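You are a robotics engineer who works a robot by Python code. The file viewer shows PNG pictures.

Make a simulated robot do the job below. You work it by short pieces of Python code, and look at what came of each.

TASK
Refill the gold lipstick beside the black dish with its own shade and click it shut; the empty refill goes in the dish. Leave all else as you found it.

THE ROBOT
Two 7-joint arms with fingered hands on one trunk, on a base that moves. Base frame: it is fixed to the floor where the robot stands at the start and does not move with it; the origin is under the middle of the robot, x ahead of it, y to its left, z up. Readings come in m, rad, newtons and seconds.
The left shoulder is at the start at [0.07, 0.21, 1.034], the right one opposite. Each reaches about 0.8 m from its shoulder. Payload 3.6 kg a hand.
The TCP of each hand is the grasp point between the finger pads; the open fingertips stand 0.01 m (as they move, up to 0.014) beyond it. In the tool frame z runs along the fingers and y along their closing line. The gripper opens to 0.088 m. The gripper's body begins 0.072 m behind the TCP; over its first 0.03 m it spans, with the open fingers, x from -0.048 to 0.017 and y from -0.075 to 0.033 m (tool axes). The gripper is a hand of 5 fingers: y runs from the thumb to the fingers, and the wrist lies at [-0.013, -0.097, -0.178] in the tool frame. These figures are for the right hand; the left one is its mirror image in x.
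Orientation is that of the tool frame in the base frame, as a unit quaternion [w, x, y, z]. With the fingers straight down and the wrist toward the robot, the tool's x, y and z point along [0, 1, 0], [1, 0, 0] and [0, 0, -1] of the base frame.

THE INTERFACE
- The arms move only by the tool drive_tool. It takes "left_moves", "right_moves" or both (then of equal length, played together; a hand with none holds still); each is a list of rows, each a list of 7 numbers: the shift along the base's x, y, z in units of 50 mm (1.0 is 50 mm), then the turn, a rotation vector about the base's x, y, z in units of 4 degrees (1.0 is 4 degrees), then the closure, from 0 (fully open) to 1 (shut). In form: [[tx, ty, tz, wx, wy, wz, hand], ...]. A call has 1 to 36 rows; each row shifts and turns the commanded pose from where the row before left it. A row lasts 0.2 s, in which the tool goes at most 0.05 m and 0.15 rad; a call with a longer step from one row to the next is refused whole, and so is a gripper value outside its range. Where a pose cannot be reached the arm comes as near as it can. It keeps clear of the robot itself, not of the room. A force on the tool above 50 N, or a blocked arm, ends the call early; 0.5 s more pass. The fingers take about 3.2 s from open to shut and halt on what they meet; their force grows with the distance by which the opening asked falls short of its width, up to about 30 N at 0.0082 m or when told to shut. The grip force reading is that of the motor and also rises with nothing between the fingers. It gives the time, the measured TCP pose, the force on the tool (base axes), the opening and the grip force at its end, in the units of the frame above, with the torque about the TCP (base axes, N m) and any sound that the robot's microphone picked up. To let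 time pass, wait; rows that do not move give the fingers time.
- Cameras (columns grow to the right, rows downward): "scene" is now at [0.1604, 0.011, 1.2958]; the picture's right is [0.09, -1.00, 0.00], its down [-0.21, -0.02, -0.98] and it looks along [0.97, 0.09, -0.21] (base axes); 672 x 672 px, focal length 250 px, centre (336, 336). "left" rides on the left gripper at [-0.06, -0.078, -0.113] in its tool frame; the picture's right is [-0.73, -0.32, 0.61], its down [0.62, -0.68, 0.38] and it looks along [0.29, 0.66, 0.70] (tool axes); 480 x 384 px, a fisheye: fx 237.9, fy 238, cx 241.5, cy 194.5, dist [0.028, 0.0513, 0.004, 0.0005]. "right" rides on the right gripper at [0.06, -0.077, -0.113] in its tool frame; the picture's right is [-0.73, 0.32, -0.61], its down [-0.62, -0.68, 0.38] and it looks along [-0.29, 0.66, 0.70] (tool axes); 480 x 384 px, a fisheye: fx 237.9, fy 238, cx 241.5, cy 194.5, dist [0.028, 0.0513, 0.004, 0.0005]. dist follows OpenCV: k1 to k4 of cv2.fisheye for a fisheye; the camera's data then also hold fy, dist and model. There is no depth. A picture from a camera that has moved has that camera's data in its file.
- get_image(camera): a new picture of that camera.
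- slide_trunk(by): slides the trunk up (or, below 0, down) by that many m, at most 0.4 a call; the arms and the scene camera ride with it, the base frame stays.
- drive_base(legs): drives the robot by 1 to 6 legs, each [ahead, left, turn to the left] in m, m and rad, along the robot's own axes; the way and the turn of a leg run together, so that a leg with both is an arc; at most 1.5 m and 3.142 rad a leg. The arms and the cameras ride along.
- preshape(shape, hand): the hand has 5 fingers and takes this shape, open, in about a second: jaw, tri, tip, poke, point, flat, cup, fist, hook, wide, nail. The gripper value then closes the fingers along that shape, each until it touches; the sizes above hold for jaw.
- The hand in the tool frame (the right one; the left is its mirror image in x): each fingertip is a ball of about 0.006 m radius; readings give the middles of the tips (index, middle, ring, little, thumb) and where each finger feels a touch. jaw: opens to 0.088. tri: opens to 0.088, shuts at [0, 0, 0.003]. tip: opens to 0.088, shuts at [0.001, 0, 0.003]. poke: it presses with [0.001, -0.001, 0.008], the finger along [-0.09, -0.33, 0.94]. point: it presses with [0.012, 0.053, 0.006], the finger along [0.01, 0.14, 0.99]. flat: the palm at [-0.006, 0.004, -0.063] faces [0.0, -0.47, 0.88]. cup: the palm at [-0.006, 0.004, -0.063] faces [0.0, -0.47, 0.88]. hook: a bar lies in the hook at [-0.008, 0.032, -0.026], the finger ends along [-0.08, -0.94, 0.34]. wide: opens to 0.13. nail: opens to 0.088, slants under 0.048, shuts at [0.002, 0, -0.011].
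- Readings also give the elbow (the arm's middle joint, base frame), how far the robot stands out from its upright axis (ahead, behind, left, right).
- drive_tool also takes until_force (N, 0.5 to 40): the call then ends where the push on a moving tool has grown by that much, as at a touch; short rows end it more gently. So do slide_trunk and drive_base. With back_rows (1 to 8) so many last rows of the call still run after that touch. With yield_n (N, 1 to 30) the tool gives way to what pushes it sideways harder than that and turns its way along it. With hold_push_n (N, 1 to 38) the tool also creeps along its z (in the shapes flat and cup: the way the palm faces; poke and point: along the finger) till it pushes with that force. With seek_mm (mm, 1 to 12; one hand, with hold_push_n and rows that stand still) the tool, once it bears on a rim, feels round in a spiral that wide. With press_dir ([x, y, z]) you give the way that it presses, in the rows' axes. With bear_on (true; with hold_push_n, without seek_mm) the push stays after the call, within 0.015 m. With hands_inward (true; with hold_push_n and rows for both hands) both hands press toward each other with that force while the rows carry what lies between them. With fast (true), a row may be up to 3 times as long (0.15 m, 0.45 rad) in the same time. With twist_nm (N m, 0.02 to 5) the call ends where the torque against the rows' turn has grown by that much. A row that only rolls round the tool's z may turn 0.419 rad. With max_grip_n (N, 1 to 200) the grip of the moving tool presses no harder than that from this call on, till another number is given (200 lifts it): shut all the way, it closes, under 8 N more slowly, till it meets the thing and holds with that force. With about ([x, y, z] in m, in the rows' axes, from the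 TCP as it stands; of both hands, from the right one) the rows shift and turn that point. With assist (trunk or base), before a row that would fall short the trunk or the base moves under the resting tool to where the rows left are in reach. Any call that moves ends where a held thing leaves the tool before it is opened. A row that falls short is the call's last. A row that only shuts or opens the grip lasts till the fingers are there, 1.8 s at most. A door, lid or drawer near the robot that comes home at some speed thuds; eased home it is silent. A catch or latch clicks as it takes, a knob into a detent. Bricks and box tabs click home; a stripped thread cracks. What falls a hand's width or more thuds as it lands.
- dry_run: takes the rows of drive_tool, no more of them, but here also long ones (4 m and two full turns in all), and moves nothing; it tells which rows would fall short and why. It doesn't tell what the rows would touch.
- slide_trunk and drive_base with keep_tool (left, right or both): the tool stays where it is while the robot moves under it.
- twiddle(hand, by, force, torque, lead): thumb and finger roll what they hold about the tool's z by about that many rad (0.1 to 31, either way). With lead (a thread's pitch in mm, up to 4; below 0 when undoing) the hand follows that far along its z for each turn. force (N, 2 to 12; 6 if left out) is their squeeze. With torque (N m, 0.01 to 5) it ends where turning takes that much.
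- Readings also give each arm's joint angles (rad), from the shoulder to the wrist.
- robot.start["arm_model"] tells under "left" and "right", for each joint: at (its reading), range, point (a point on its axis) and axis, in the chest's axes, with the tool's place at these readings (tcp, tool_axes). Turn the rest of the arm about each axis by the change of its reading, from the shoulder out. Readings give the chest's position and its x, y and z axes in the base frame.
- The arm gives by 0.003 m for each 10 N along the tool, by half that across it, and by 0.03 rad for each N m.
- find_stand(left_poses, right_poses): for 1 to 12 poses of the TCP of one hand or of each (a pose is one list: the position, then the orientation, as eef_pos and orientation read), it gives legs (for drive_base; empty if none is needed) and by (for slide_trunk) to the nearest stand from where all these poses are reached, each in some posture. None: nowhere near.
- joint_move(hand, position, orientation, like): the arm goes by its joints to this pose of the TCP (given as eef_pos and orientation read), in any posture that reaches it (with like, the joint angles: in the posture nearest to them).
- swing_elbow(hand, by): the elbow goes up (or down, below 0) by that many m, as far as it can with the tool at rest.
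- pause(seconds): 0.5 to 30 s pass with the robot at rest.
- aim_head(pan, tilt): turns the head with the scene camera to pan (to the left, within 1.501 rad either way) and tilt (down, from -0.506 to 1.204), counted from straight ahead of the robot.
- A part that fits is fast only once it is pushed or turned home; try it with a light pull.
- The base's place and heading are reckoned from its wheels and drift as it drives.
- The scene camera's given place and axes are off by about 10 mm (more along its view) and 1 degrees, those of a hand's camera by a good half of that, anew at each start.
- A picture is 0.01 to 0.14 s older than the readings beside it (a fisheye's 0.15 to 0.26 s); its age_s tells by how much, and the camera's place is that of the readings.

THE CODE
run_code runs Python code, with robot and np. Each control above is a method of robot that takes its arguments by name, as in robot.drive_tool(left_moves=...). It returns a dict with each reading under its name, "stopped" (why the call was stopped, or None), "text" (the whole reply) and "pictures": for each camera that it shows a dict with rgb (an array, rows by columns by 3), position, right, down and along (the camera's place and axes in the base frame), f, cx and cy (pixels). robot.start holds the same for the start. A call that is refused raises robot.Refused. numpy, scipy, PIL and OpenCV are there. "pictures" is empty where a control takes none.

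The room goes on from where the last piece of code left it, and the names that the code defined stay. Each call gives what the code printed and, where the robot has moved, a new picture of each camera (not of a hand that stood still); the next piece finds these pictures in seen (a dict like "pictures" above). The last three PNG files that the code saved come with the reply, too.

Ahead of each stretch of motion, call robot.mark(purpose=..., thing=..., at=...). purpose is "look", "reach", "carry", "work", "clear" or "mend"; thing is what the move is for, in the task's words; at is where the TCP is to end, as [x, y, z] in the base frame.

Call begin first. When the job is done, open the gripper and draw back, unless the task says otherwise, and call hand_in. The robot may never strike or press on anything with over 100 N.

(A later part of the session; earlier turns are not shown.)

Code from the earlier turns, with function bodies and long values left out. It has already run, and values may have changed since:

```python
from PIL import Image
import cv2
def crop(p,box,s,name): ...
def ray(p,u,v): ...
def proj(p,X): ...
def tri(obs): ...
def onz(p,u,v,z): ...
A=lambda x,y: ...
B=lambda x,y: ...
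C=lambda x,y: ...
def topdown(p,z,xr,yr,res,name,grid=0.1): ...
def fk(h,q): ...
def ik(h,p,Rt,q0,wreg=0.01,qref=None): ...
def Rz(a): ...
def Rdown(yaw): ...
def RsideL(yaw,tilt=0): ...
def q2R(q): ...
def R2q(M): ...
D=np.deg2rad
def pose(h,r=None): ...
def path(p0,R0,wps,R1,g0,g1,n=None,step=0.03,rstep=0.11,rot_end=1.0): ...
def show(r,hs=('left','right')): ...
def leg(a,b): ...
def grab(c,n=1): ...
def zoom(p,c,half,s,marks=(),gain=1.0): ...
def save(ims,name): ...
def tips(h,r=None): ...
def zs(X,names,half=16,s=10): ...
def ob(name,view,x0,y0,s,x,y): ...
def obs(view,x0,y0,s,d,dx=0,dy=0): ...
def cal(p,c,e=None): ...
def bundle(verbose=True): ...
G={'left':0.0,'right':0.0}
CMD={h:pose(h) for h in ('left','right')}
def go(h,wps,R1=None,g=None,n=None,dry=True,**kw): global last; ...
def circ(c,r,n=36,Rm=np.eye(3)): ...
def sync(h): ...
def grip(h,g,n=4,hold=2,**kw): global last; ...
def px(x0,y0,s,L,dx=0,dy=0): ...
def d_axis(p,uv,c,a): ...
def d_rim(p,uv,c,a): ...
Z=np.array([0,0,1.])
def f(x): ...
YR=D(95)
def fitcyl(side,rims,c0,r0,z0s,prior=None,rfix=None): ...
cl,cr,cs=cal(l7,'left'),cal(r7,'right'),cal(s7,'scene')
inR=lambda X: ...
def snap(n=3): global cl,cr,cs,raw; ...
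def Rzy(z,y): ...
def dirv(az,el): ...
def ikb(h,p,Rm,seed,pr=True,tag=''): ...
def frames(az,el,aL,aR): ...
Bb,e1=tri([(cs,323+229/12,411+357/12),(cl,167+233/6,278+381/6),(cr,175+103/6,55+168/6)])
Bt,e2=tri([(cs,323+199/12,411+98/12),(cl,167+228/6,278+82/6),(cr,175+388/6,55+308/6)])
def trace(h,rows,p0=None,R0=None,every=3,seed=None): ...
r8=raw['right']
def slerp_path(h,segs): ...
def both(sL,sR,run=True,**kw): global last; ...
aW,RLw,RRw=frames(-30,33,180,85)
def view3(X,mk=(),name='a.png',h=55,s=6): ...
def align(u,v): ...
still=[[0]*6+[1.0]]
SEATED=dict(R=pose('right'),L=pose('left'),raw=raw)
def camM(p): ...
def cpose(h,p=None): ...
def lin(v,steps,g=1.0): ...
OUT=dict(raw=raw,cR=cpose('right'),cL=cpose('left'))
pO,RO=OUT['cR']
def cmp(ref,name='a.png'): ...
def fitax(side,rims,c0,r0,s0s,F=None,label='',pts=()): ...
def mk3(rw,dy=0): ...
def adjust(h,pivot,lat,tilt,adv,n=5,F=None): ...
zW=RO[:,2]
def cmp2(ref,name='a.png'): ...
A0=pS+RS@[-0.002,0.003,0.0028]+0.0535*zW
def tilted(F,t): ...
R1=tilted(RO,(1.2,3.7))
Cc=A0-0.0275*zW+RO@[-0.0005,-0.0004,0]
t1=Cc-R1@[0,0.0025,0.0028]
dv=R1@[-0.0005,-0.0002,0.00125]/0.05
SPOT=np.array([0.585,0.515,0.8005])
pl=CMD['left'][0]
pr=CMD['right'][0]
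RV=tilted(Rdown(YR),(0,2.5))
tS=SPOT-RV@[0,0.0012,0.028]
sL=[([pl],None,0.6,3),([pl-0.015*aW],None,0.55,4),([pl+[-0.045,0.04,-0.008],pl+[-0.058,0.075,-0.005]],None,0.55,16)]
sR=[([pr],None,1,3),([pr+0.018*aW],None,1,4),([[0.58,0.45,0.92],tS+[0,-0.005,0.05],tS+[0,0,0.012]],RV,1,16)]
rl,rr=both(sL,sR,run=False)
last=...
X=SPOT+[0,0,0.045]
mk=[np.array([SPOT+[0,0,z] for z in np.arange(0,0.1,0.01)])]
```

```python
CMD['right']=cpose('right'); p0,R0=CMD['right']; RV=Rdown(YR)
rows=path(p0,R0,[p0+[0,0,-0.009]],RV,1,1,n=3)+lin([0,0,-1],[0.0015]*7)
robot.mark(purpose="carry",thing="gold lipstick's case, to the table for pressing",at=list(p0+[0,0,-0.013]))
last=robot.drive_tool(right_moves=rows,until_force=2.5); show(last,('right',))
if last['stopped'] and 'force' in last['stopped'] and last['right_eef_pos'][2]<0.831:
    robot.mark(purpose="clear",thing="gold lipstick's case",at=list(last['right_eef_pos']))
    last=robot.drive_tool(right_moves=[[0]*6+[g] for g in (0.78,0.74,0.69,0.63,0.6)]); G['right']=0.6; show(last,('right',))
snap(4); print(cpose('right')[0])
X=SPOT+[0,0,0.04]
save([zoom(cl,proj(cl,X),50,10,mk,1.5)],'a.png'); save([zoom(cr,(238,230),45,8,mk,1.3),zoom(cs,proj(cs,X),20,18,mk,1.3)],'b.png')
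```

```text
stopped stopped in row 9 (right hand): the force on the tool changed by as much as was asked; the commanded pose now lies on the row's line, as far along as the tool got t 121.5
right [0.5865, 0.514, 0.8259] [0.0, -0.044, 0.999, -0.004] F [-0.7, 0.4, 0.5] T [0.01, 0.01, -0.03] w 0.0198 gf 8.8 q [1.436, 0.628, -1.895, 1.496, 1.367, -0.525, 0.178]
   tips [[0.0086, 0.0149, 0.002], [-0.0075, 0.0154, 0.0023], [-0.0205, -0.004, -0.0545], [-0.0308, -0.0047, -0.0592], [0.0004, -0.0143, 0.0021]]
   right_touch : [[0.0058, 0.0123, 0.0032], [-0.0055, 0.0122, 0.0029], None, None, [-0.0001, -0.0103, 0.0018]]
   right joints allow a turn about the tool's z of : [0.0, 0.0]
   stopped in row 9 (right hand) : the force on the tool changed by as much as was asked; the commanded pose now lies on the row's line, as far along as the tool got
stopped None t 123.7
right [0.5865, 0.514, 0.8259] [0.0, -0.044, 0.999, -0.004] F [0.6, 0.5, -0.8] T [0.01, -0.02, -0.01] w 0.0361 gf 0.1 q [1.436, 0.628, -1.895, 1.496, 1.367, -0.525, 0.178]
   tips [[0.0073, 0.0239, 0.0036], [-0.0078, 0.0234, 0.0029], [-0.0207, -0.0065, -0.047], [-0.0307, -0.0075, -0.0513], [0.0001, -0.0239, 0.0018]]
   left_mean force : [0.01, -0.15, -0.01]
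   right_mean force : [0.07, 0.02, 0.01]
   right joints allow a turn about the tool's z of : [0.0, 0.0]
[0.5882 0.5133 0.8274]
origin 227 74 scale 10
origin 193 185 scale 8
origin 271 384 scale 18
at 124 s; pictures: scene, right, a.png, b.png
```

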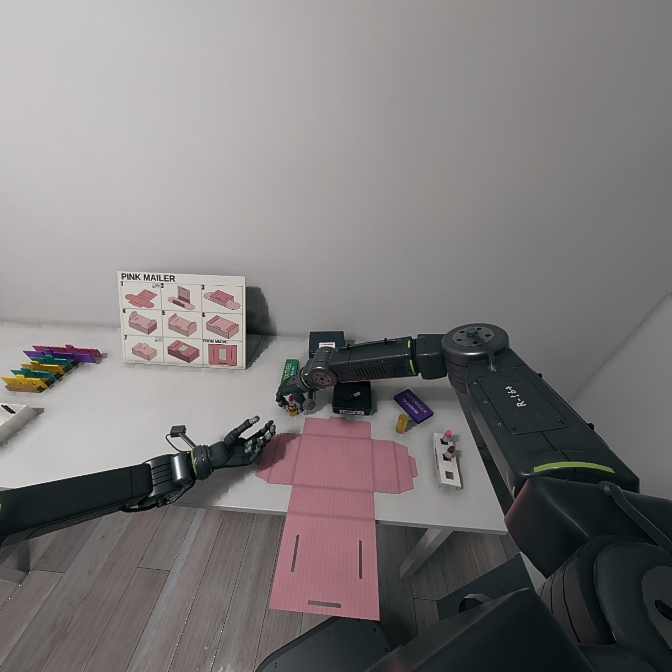

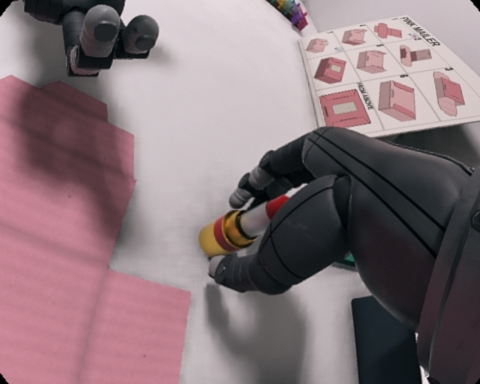

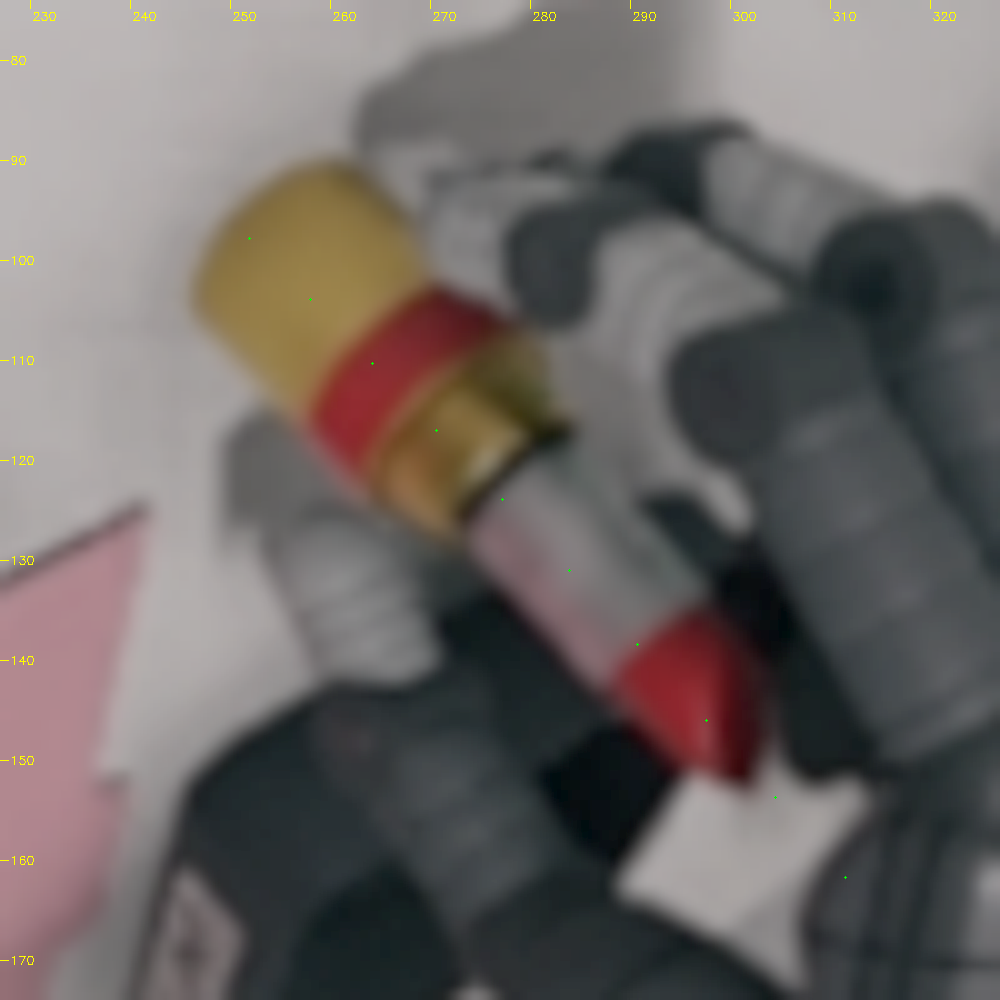

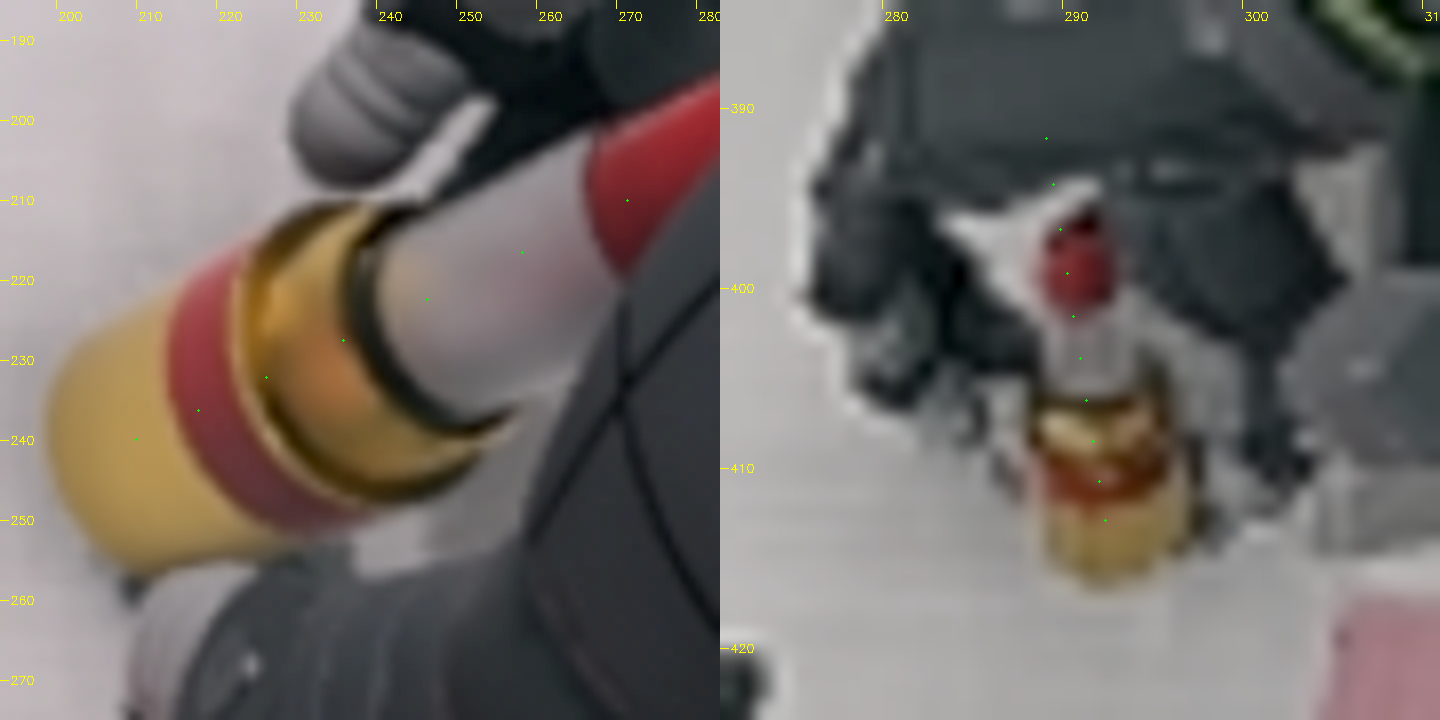

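```python
STAND=dict(raw=raw,cR=cpose('right'))
CMD['right']=cpose('right'); p0,R0=CMD['right']
t1=p0+[-0.0005,0,0.028]
robot.mark(purpose="reach",thing="red refill's sleeve",at=list(t1))
go('right',[t1],RV,0.69,n=5)
snap(3); print(cpose('right')[0]-p0)
mk=[tips('right')[[0,1,4]]]
save([zoom(cl,proj(cl,X),36,7,mk,1.5),zoom(cr,(226,235),42,6,mk,1.3),zoom(cal(OUT['raw']['right'],'right'),(226,235),42,6,[],1.3)],'a.png')
```

```text
stopped None t 125.3
right [0.5866, 0.5119, 0.8541] [-0.001, -0.041, 0.999, 0.0] F [0.8, -0.5, 0.4] T [0.0, 0.02, 0.02] w 0.0274 gf 0.0 q [1.48, 0.66, -1.873, 1.555, 1.368, -0.572, 0.208]
   tips [[0.0075, 0.0202, 0.0039], [-0.0074, 0.0196, 0.003], [-0.0207, -0.0065, -0.047], [-0.0304, -0.0075, -0.0525], [-0.0002, -0.0203, 0.0017]]
   right joints allow a turn about the tool's z of : [2.269, 0.0]
   err [-0.0011 -0.0014 -0.0013] [-0.0001  0.002  -0.0052]
[-0.0012 -0.001   0.0276]
origin 241 88 scale 7
origin 184 193 scale 6
origin 184 193 scale 6
at 125 s; pictures: scene, right, a.png
```

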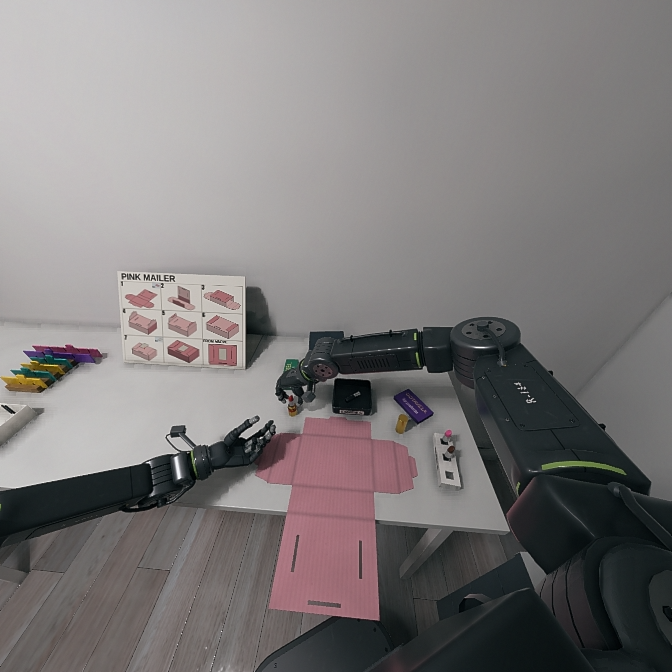

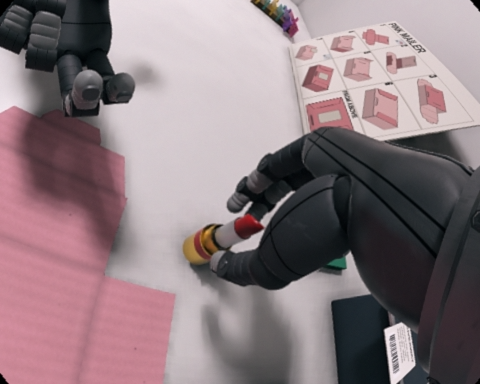

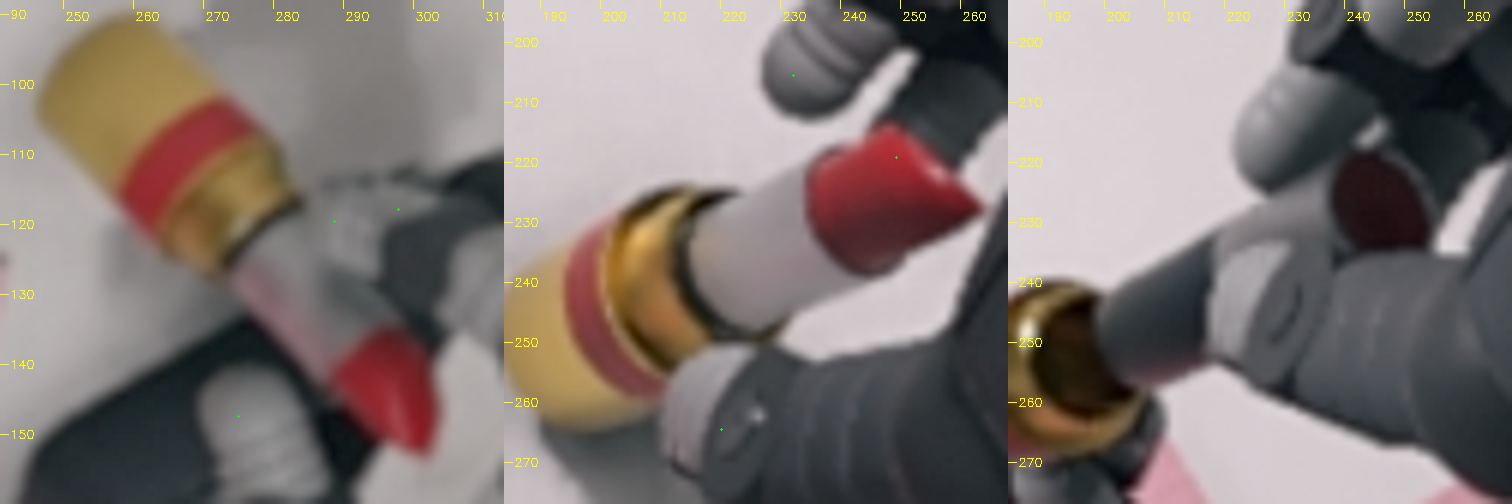

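```python
REF=dict(raw=raw,cR=cpose('right'))
robot.mark(purpose="reach",thing="red refill's sleeve",at=list(t1))
last=robot.drive_tool(right_moves=[[0,0.0005/0.05,0,0,0,0,0.75]]+[[0]*6+[g] for g in (0.8,0.84,0.89,1,1,1)],max_grip_n=13); G['right']=1.0; show(last,('right',))
snap(3)
def cmp3(ref,name='a.png'):
    rowsI=[]
    for rw in (raw,ref):
        rowsI.append(np.concatenate([zoom(cal(rw['left'],'left'),(277,122),36,7,[],1.5),zoom(cal(rw['right'],'right'),(222,235),42,6,[],1.3),zoom(cal(rw['scene'],'scene'),(292,403),18,14,[],1.3)],1))
    Image.fromarray(np.concatenate(rowsI,0)).save(name)
cmp3(REF['raw'])
```

```text
stopped None t 128.0
right [0.5862, 0.5139, 0.8554] [-0.001, -0.041, 0.999, 0.0] F [0.4, 0.1, -0.1] T [0.0, -0.02, 0.0] w 0.0117 gf 8.8 q [1.48, 0.658, -1.871, 1.552, 1.372, -0.572, 0.204]
   tips [[0.0069, 0.0098, 0.0027], [-0.007, 0.0108, 0.0018], [-0.0215, -0.0054, -0.0533], [-0.0305, -0.0058, -0.0571], [0.0007, -0.009, 0.0017]]
   left_mean force : [-0.16, 0.05, 0.05]
   right_mean force : [-0.17, -0.13, 0.15]
   right_touch : [[0.0046, 0.0076, 0.0031], [-0.0056, 0.008, 0.0017], None, None, [-0.0005, -0.0037, 0.0012]]
   right joints allow a turn about the tool's z of : [2.269, 0.0]
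origin 241 86 scale 7
origin 180 193 scale 6
origin 274 385 scale 14
origin 241 86 scale 7
origin 180 193 scale 6
origin 274 385 scale 14
at 128 s; pictures: scene, right, a.png
```

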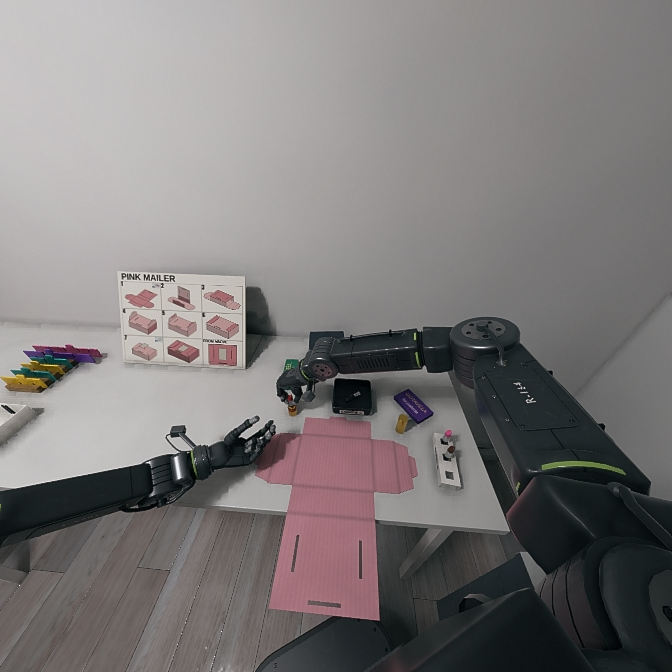

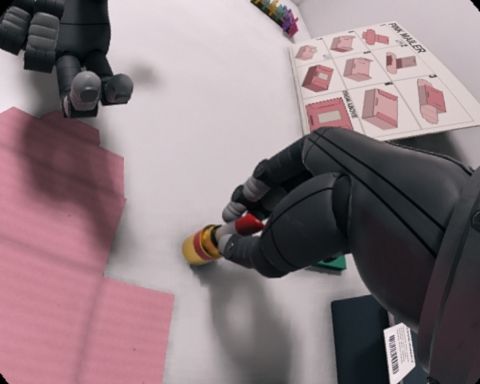

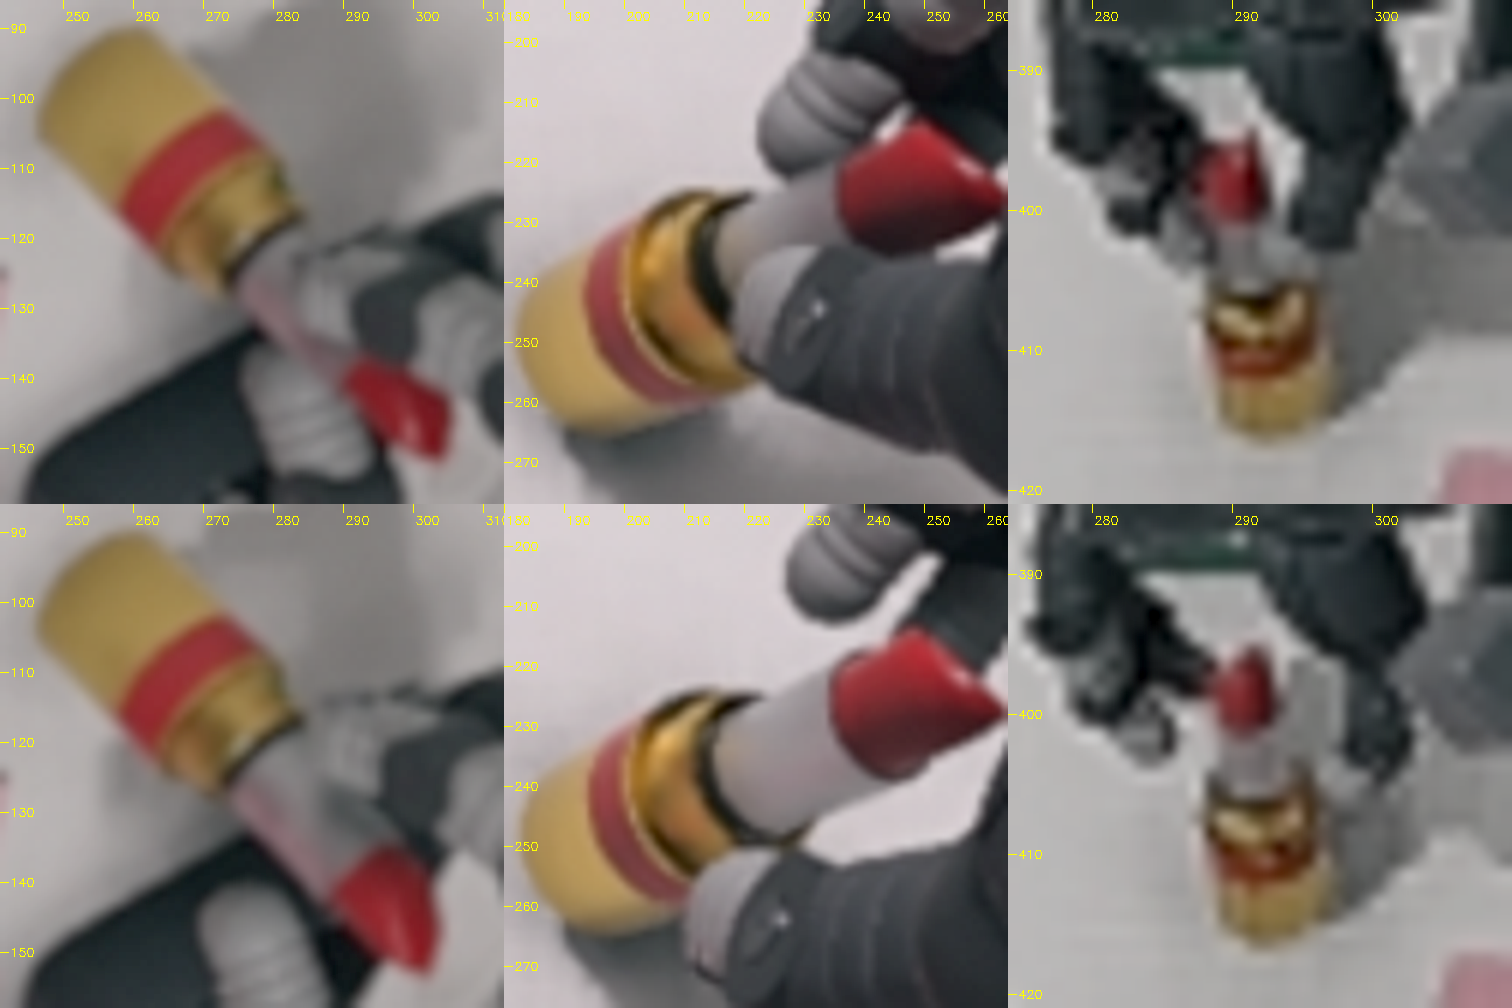

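```python
G0=cpose('right')
robot.mark(purpose="work",thing="red refill (press home)",at=list(G0[0]+[0,0,-0.003]))
rows=[[0,-0.0007/0.05,-0.001/0.05,0,0,0,1]]*2+lin([0,0,-1],[0.0015]*6)
last=robot.drive_tool(right_moves=rows,until_force=14); show(last,('right',))
snap(3); print(cpose('right')[0]-G0[0])
cmp3(REF['raw'])
```

```text
stopped stopped in row 8 (right hand): the force on the tool changed by as much as was asked; the commanded pose now lies on the row's line, as far along as the tool got t 130.2
right [0.5858, 0.512, 0.8533] [-0.001, -0.04, 0.999, 0.002] F [-0.2, -0.1, 3.9] T [0.03, 0.04, 0.02] w 0.0101 gf 13.1 q [1.473, 0.66, -1.866, 1.552, 1.365, -0.571, 0.204]
   tips [[0.0069, 0.0098, 0.0027], [-0.008, 0.0097, 0.003], [-0.0208, -0.004, -0.055], [-0.0306, -0.005, -0.0594], [0.0006, -0.0076, 0.0028]]
   right_touch : [[0.0053, 0.0074, 0.0025], [-0.0045, 0.0086, 0.0038], None, None, [-0.0004, -0.0043, 0.002]]
   right joints allow a turn about the tool's z of : [2.269, 0.0]
   stopped in row 8 (right hand) : the force on the tool changed by as much as was asked; the commanded pose now lies on the row's line, as far along as the tool got
[-0.0011  0.0002 -0.0024]
origin 241 86 scale 7
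origin 180 193 scale 6
origin 274 385 scale 14
origin 241 86 scale 7
origin 180 193 scale 6
origin 274 385 scale 14
at 130 s; pictures: scene, a.png
```

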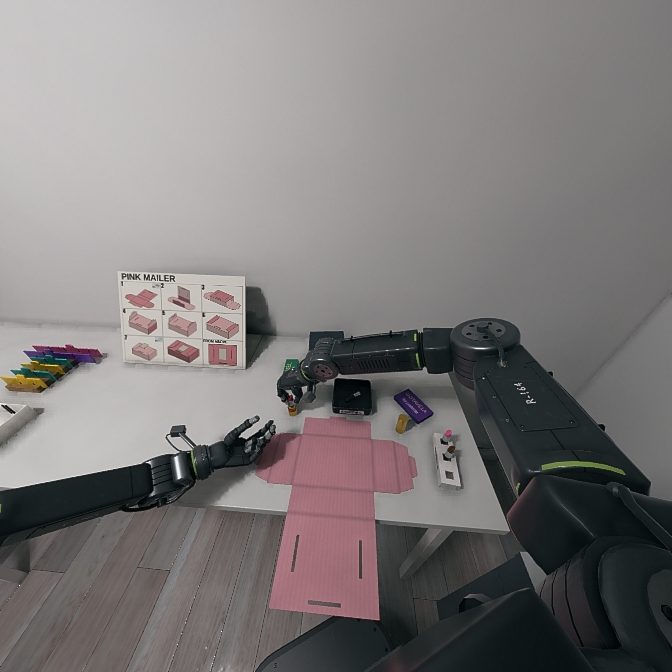

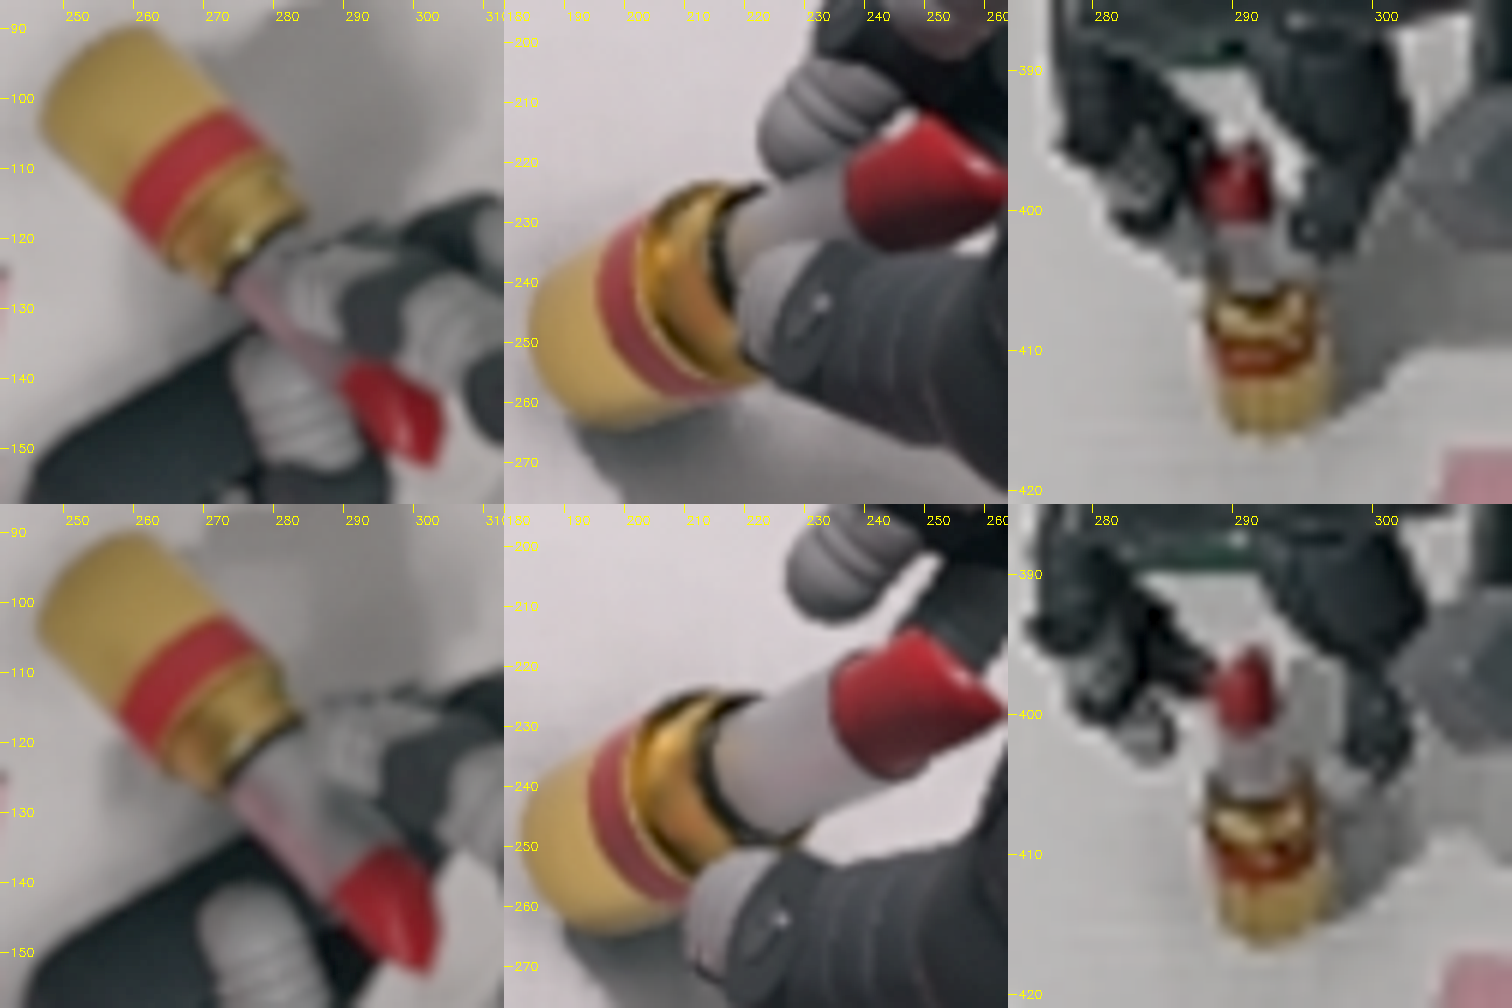

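```python
robot.mark(purpose="work",thing="red refill (light pull to check)",at=list(G0[0]+[0,0,0.004]))
last=robot.drive_tool(right_moves=lin([0,0,1],[0.002,0.002,0.002,0.002])+still*2); show(last,('right',))
snap(3); print(cpose('right')[0]-G0[0])
cmp3(REF['raw'])
```

```text
stopped None t 131.5
right [0.5871, 0.5127, 0.8608] [-0.001, -0.042, 0.999, 0.001] F [-0.6, -0.1, 0.1] T [-0.01, 0.0, 0.0] w 0.0105 gf 8.9 q [1.484, 0.665, -1.861, 1.562, 1.372, -0.586, 0.204]
   tips [[0.0069, 0.0098, 0.0027], [-0.0088, 0.0112, 0.0031], [-0.0208, -0.004, -0.055], [-0.0309, -0.0051, -0.0595], [-0.0009, -0.0092, 0.0022]]
   left_mean force : [0.1, 0.15, -0.25]
   right_mean force : [-0.17, -0.31, -0.03]
   right_touch : [[0.0053, 0.0065, 0.0038], [-0.0051, 0.0081, 0.0032], None, None, [-0.0001, -0.0035, 0.0024]]
   right joints allow a turn about the tool's z of : [2.269, 0.0]
[0.0004 0.0001 0.0037]
origin 241 86 scale 7
origin 180 193 scale 6
origin 274 385 scale 14
origin 241 86 scale 7
origin 180 193 scale 6
origin 274 385 scale 14
at 132 s; pictures: scene, right, a.png
```

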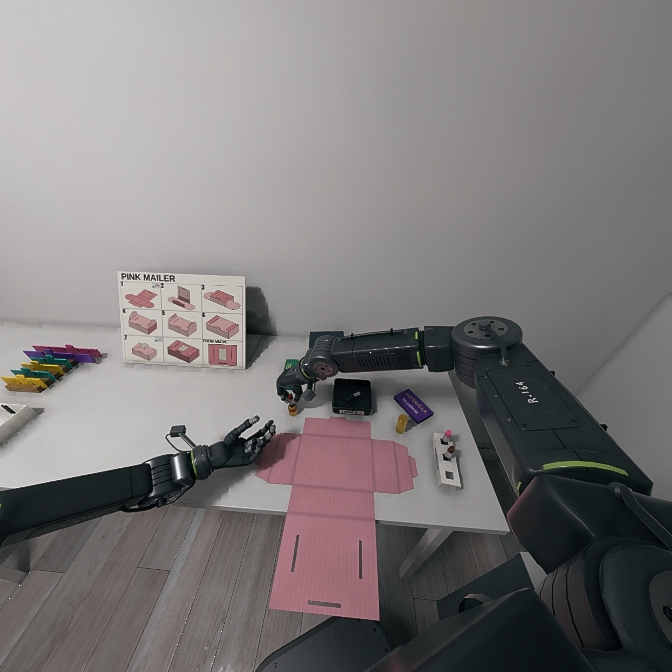

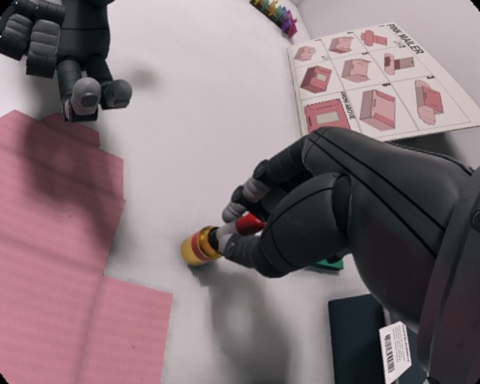

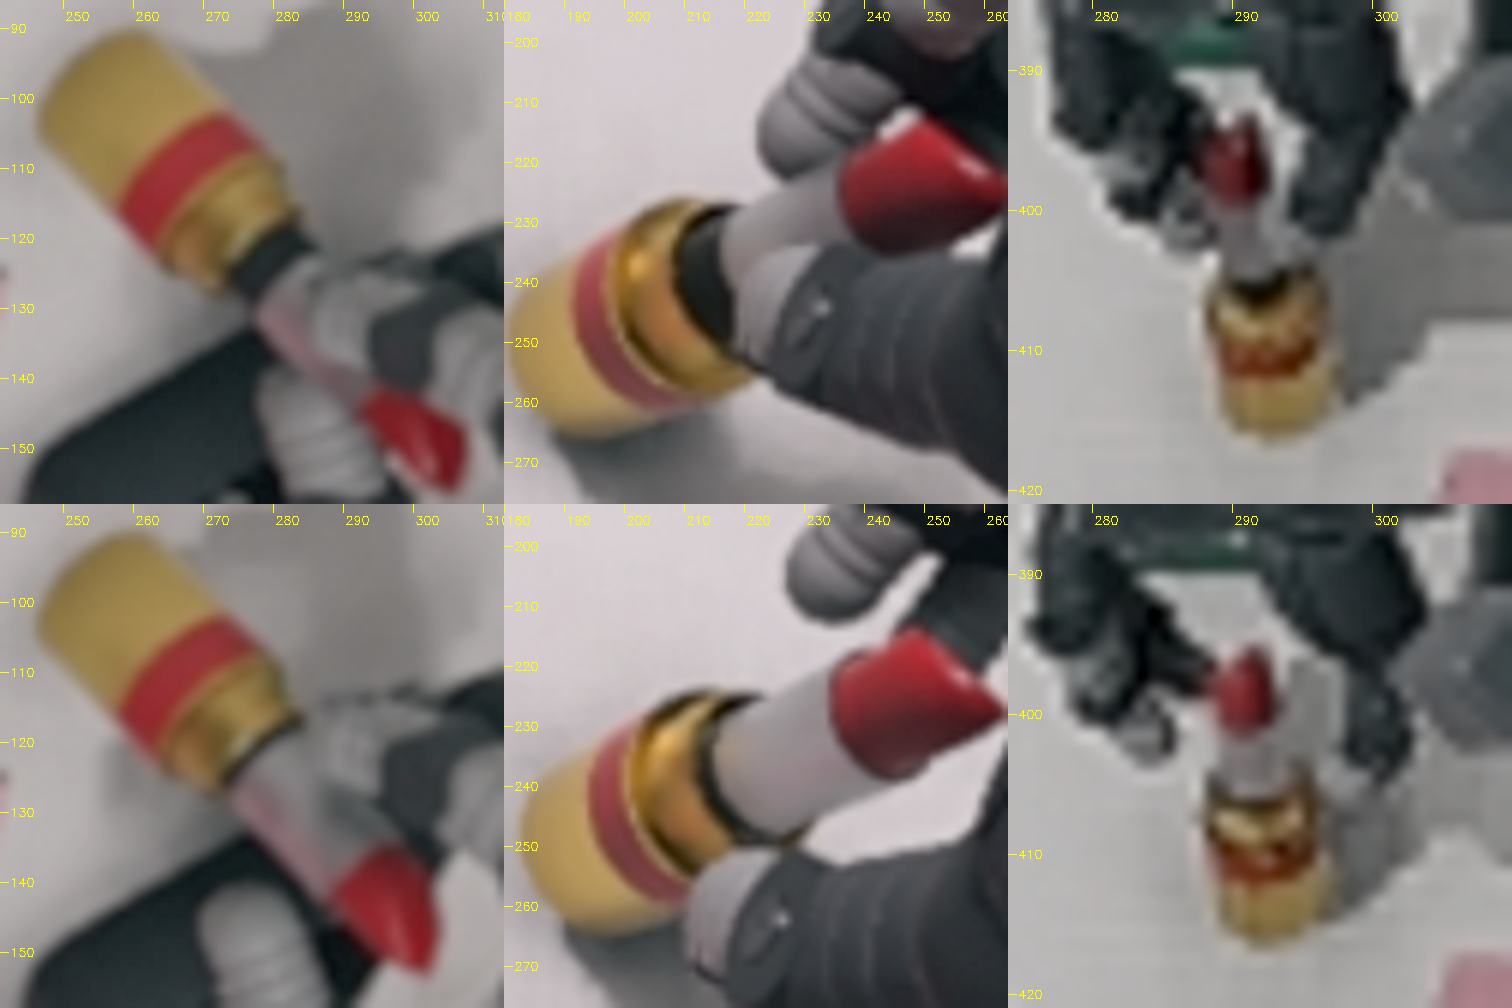

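```python
def profile(p,B,a,name,smax=0.085,res=0.0001):
    # unwrap: image along the near-side line of a cylinder of given radius, and a flat view in the plane through the axis
    v=p['position']-(B+0.04*a); v-=a*(v@a); v/=np.linalg.norm(v); w=np.cross(a,v)
    s=np.arange(-0.008,smax,res); t=np.arange(-0.014,0.014,res); Sg,Tg=np.meshgrid(s,t)
    Pt=B+Sg.reshape(-1,1)*a+Tg.reshape(-1,1)*w; uv=proj(p,Pt)
    im=cv2.remap(np.array(p['rgb'],dtype=np.uint8),(uv[:,0]-0.5).reshape(Sg.shape).astype(np.float32),(uv[:,1]-0.5).reshape(Sg.shape).astype(np.float32),cv2.INTER_CUBIC)
    im=(255*(im/255.)**(1/1.5)).astype(np.uint8)
    for k in range(0,81,10): x=int((k/1000+0.008)/res); cv2.line(im,(x,0),(x,14),(255,255,0),1); cv2.putText(im,str(k),(x+2,24),0,0.4,(255,255,0))
    d=p['position']-(B+0.04*a); cv2.putText(im,'%s view %.0f deg'%(name,np.degrees(np.arccos(d@a/np.linalg.norm(d)))),(5,270),0,0.6,(0,255,255))
    return im
aLy=(Bt-Bb)/np.linalg.norm(Bt-Bb)
ims=[profile(cal(r8,'right'),Bb,aLy,'empty, lying'),profile(cal(SEATED['raw']['scene'],'scene'),SEATED['B'],aW,'empty, held'),profile(cal(REF['raw']['left'],'left'),SPOT+[0.001,0.0012,0],Z,'new, standing'),profile(cl,SPOT+[0.001,0.0012,0],Z,'new, lifted 4.5')]
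Image.fromarray(np.concatenate(ims,0)).save('a.png')
```

```text
at 132 s; pictures: a.png
```

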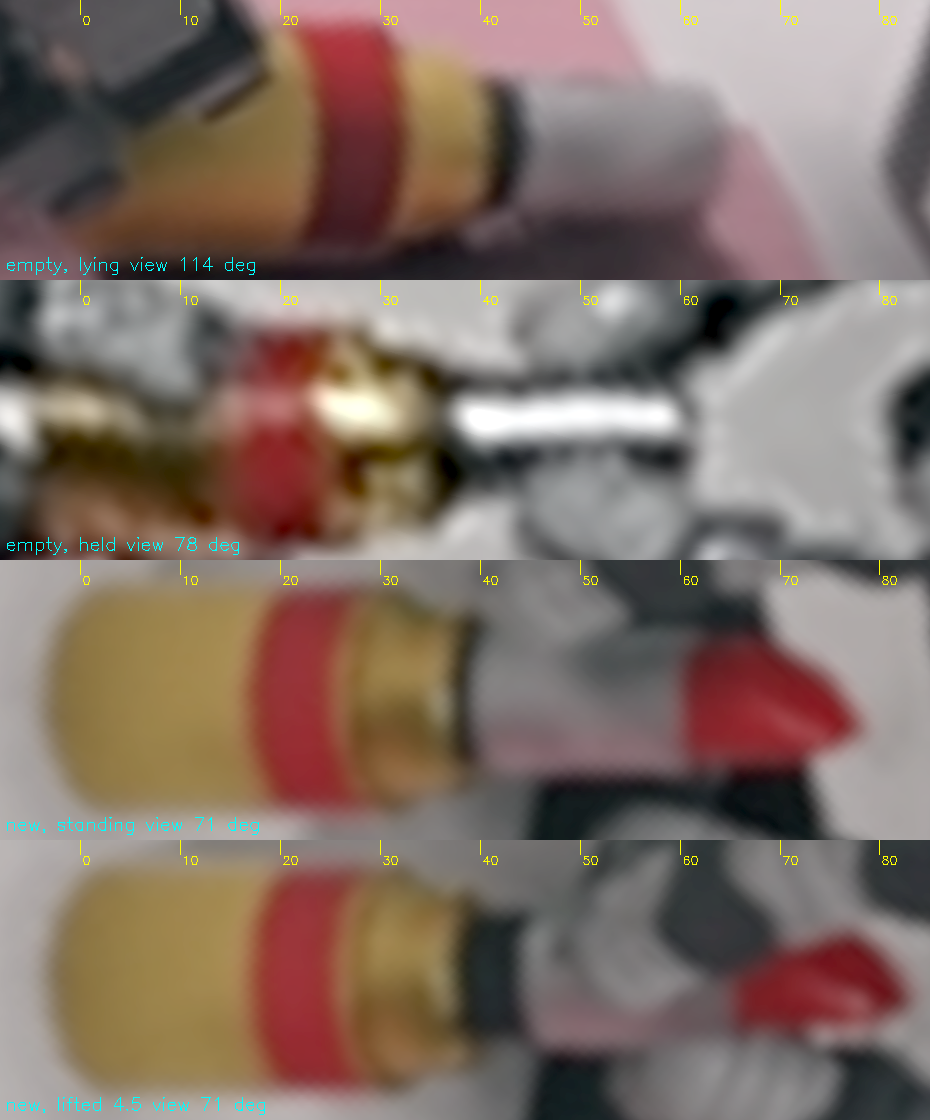

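```python
robot.mark(purpose="work",thing="red refill (lift clear to press home again)",at=list(G0[0]+[0,0,0.031]))
last=robot.drive_tool(right_moves=[[0,-0.0004/0.05,dz/0.05,0,0,0,1] for dz in (0.004,0.006,0.007)]+lin([0,0,1],[0.006,0.004])); show(last,('right',))
snap(4); print(cpose('right')[0]-G0[0])
AX0=SPOT+[0.001,0.0012,0]
def prof3(smax=0.115):
    ims=[profile(p,AX0,Z,n_,smax=smax) for p,n_ in ((cl,'left'),(cr,'right'),(cs,'scene'))]
    for im in ims:
        for t in (-0.0113,-0.0066,0,0.0066,0.0113):
            y=int(round((t+0.014)/0.0001)); im[y,::12]=(0,255,0); im[y,1::12]=(0,255,0)
    Image.fromarray(np.concatenate(ims,0)).save('a.png')
prof3()
```

```text
stopped None t 133.1
right [0.5859, 0.5111, 0.8872] [-0.001, -0.042, 0.999, 0.0] F [-0.9, 0.1, -0.7] T [0.03, 0.02, -0.04] w 0.0105 gf 9.0 q [1.527, 0.689, -1.836, 1.606, 1.396, -0.639, 0.208]
   tips [[0.0069, 0.0098, 0.0027], [-0.0088, 0.0112, 0.0031], [-0.0208, -0.004, -0.055], [-0.0309, -0.0051, -0.0595], [-0.0002, -0.008, 0.0024]]
   right_touch : [[0.0049, 0.0075, 0.0032], [-0.0045, 0.0084, 0.003], None, None, [-0.0004, -0.0037, 0.0014]]
   right joints allow a turn about the tool's z of : [2.269, -1.222]
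[-0.0009 -0.001   0.0308]
at 133 s; pictures: scene, right, a.png
```

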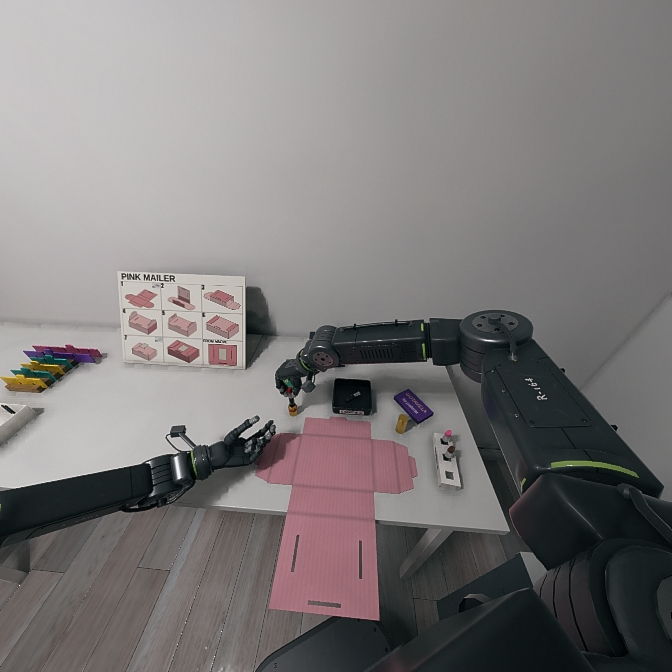

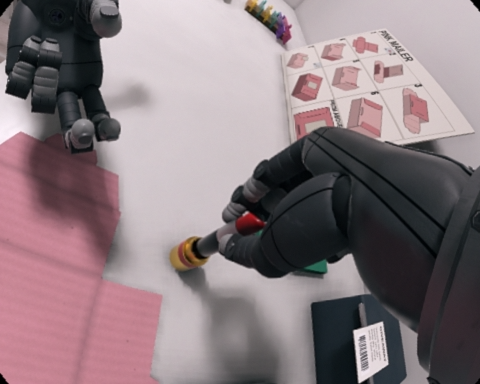

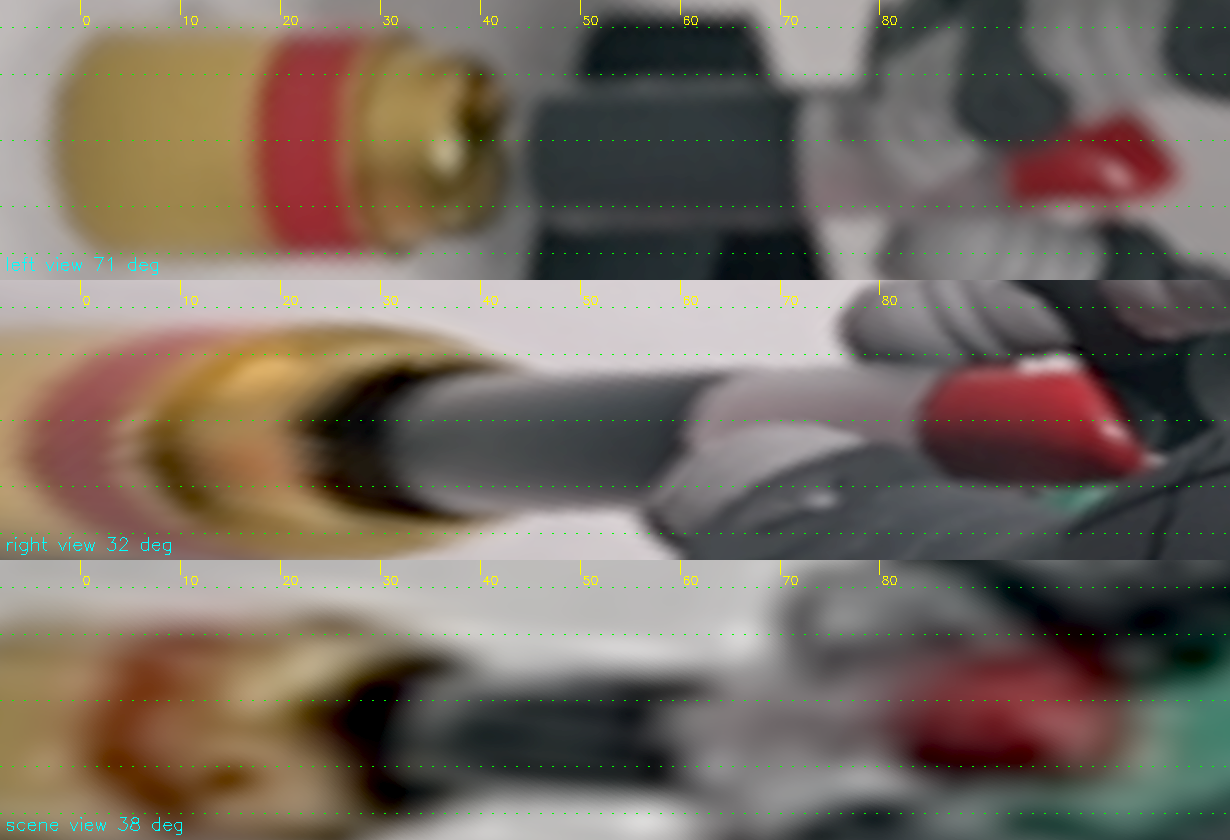

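```python
robot.mark(purpose="work",thing="red refill (press home)",at=list(G0[0]+[0,0,-0.003]))
rows=[[0.0007/0.05,0.0010/0.05,-0.001/0.05,0,0,0,1]]+lin([0,0,-1],[0.0015,0.002,0.002,0.003,0.004,0.005,0.005,0.004])
last=robot.drive_tool(right_moves=rows,until_force=3); show(last,('right',))
snap(3); print(cpose('right')[0]-G0[0]); prof3()
```

```text
stopped None t 135.4
right [0.5869, 0.5102, 0.8594] [-0.001, -0.042, 0.999, 0.0] F [-0.5, -0.3, 0.4] T [-0.02, 0.01, 0.0] w 0.0105 gf 9.1 q [1.47, 0.672, -1.843, 1.566, 1.365, -0.595, 0.199]
   tips [[0.0069, 0.0098, 0.0027], [-0.0088, 0.0112, 0.0031], [-0.0208, -0.004, -0.055], [-0.0309, -0.0051, -0.0595], [-0.0002, -0.008, 0.0024]]
   right_touch : [[0.0053, 0.0061, 0.0038], [-0.0047, 0.0079, 0.0033], None, None, [-0.0002, -0.0044, 0.0017]]
   right joints allow a turn about the tool's z of : [2.269, 0.0]
[-0.0005 -0.0013  0.0035]
at 135 s; pictures: scene, right, a.png
```

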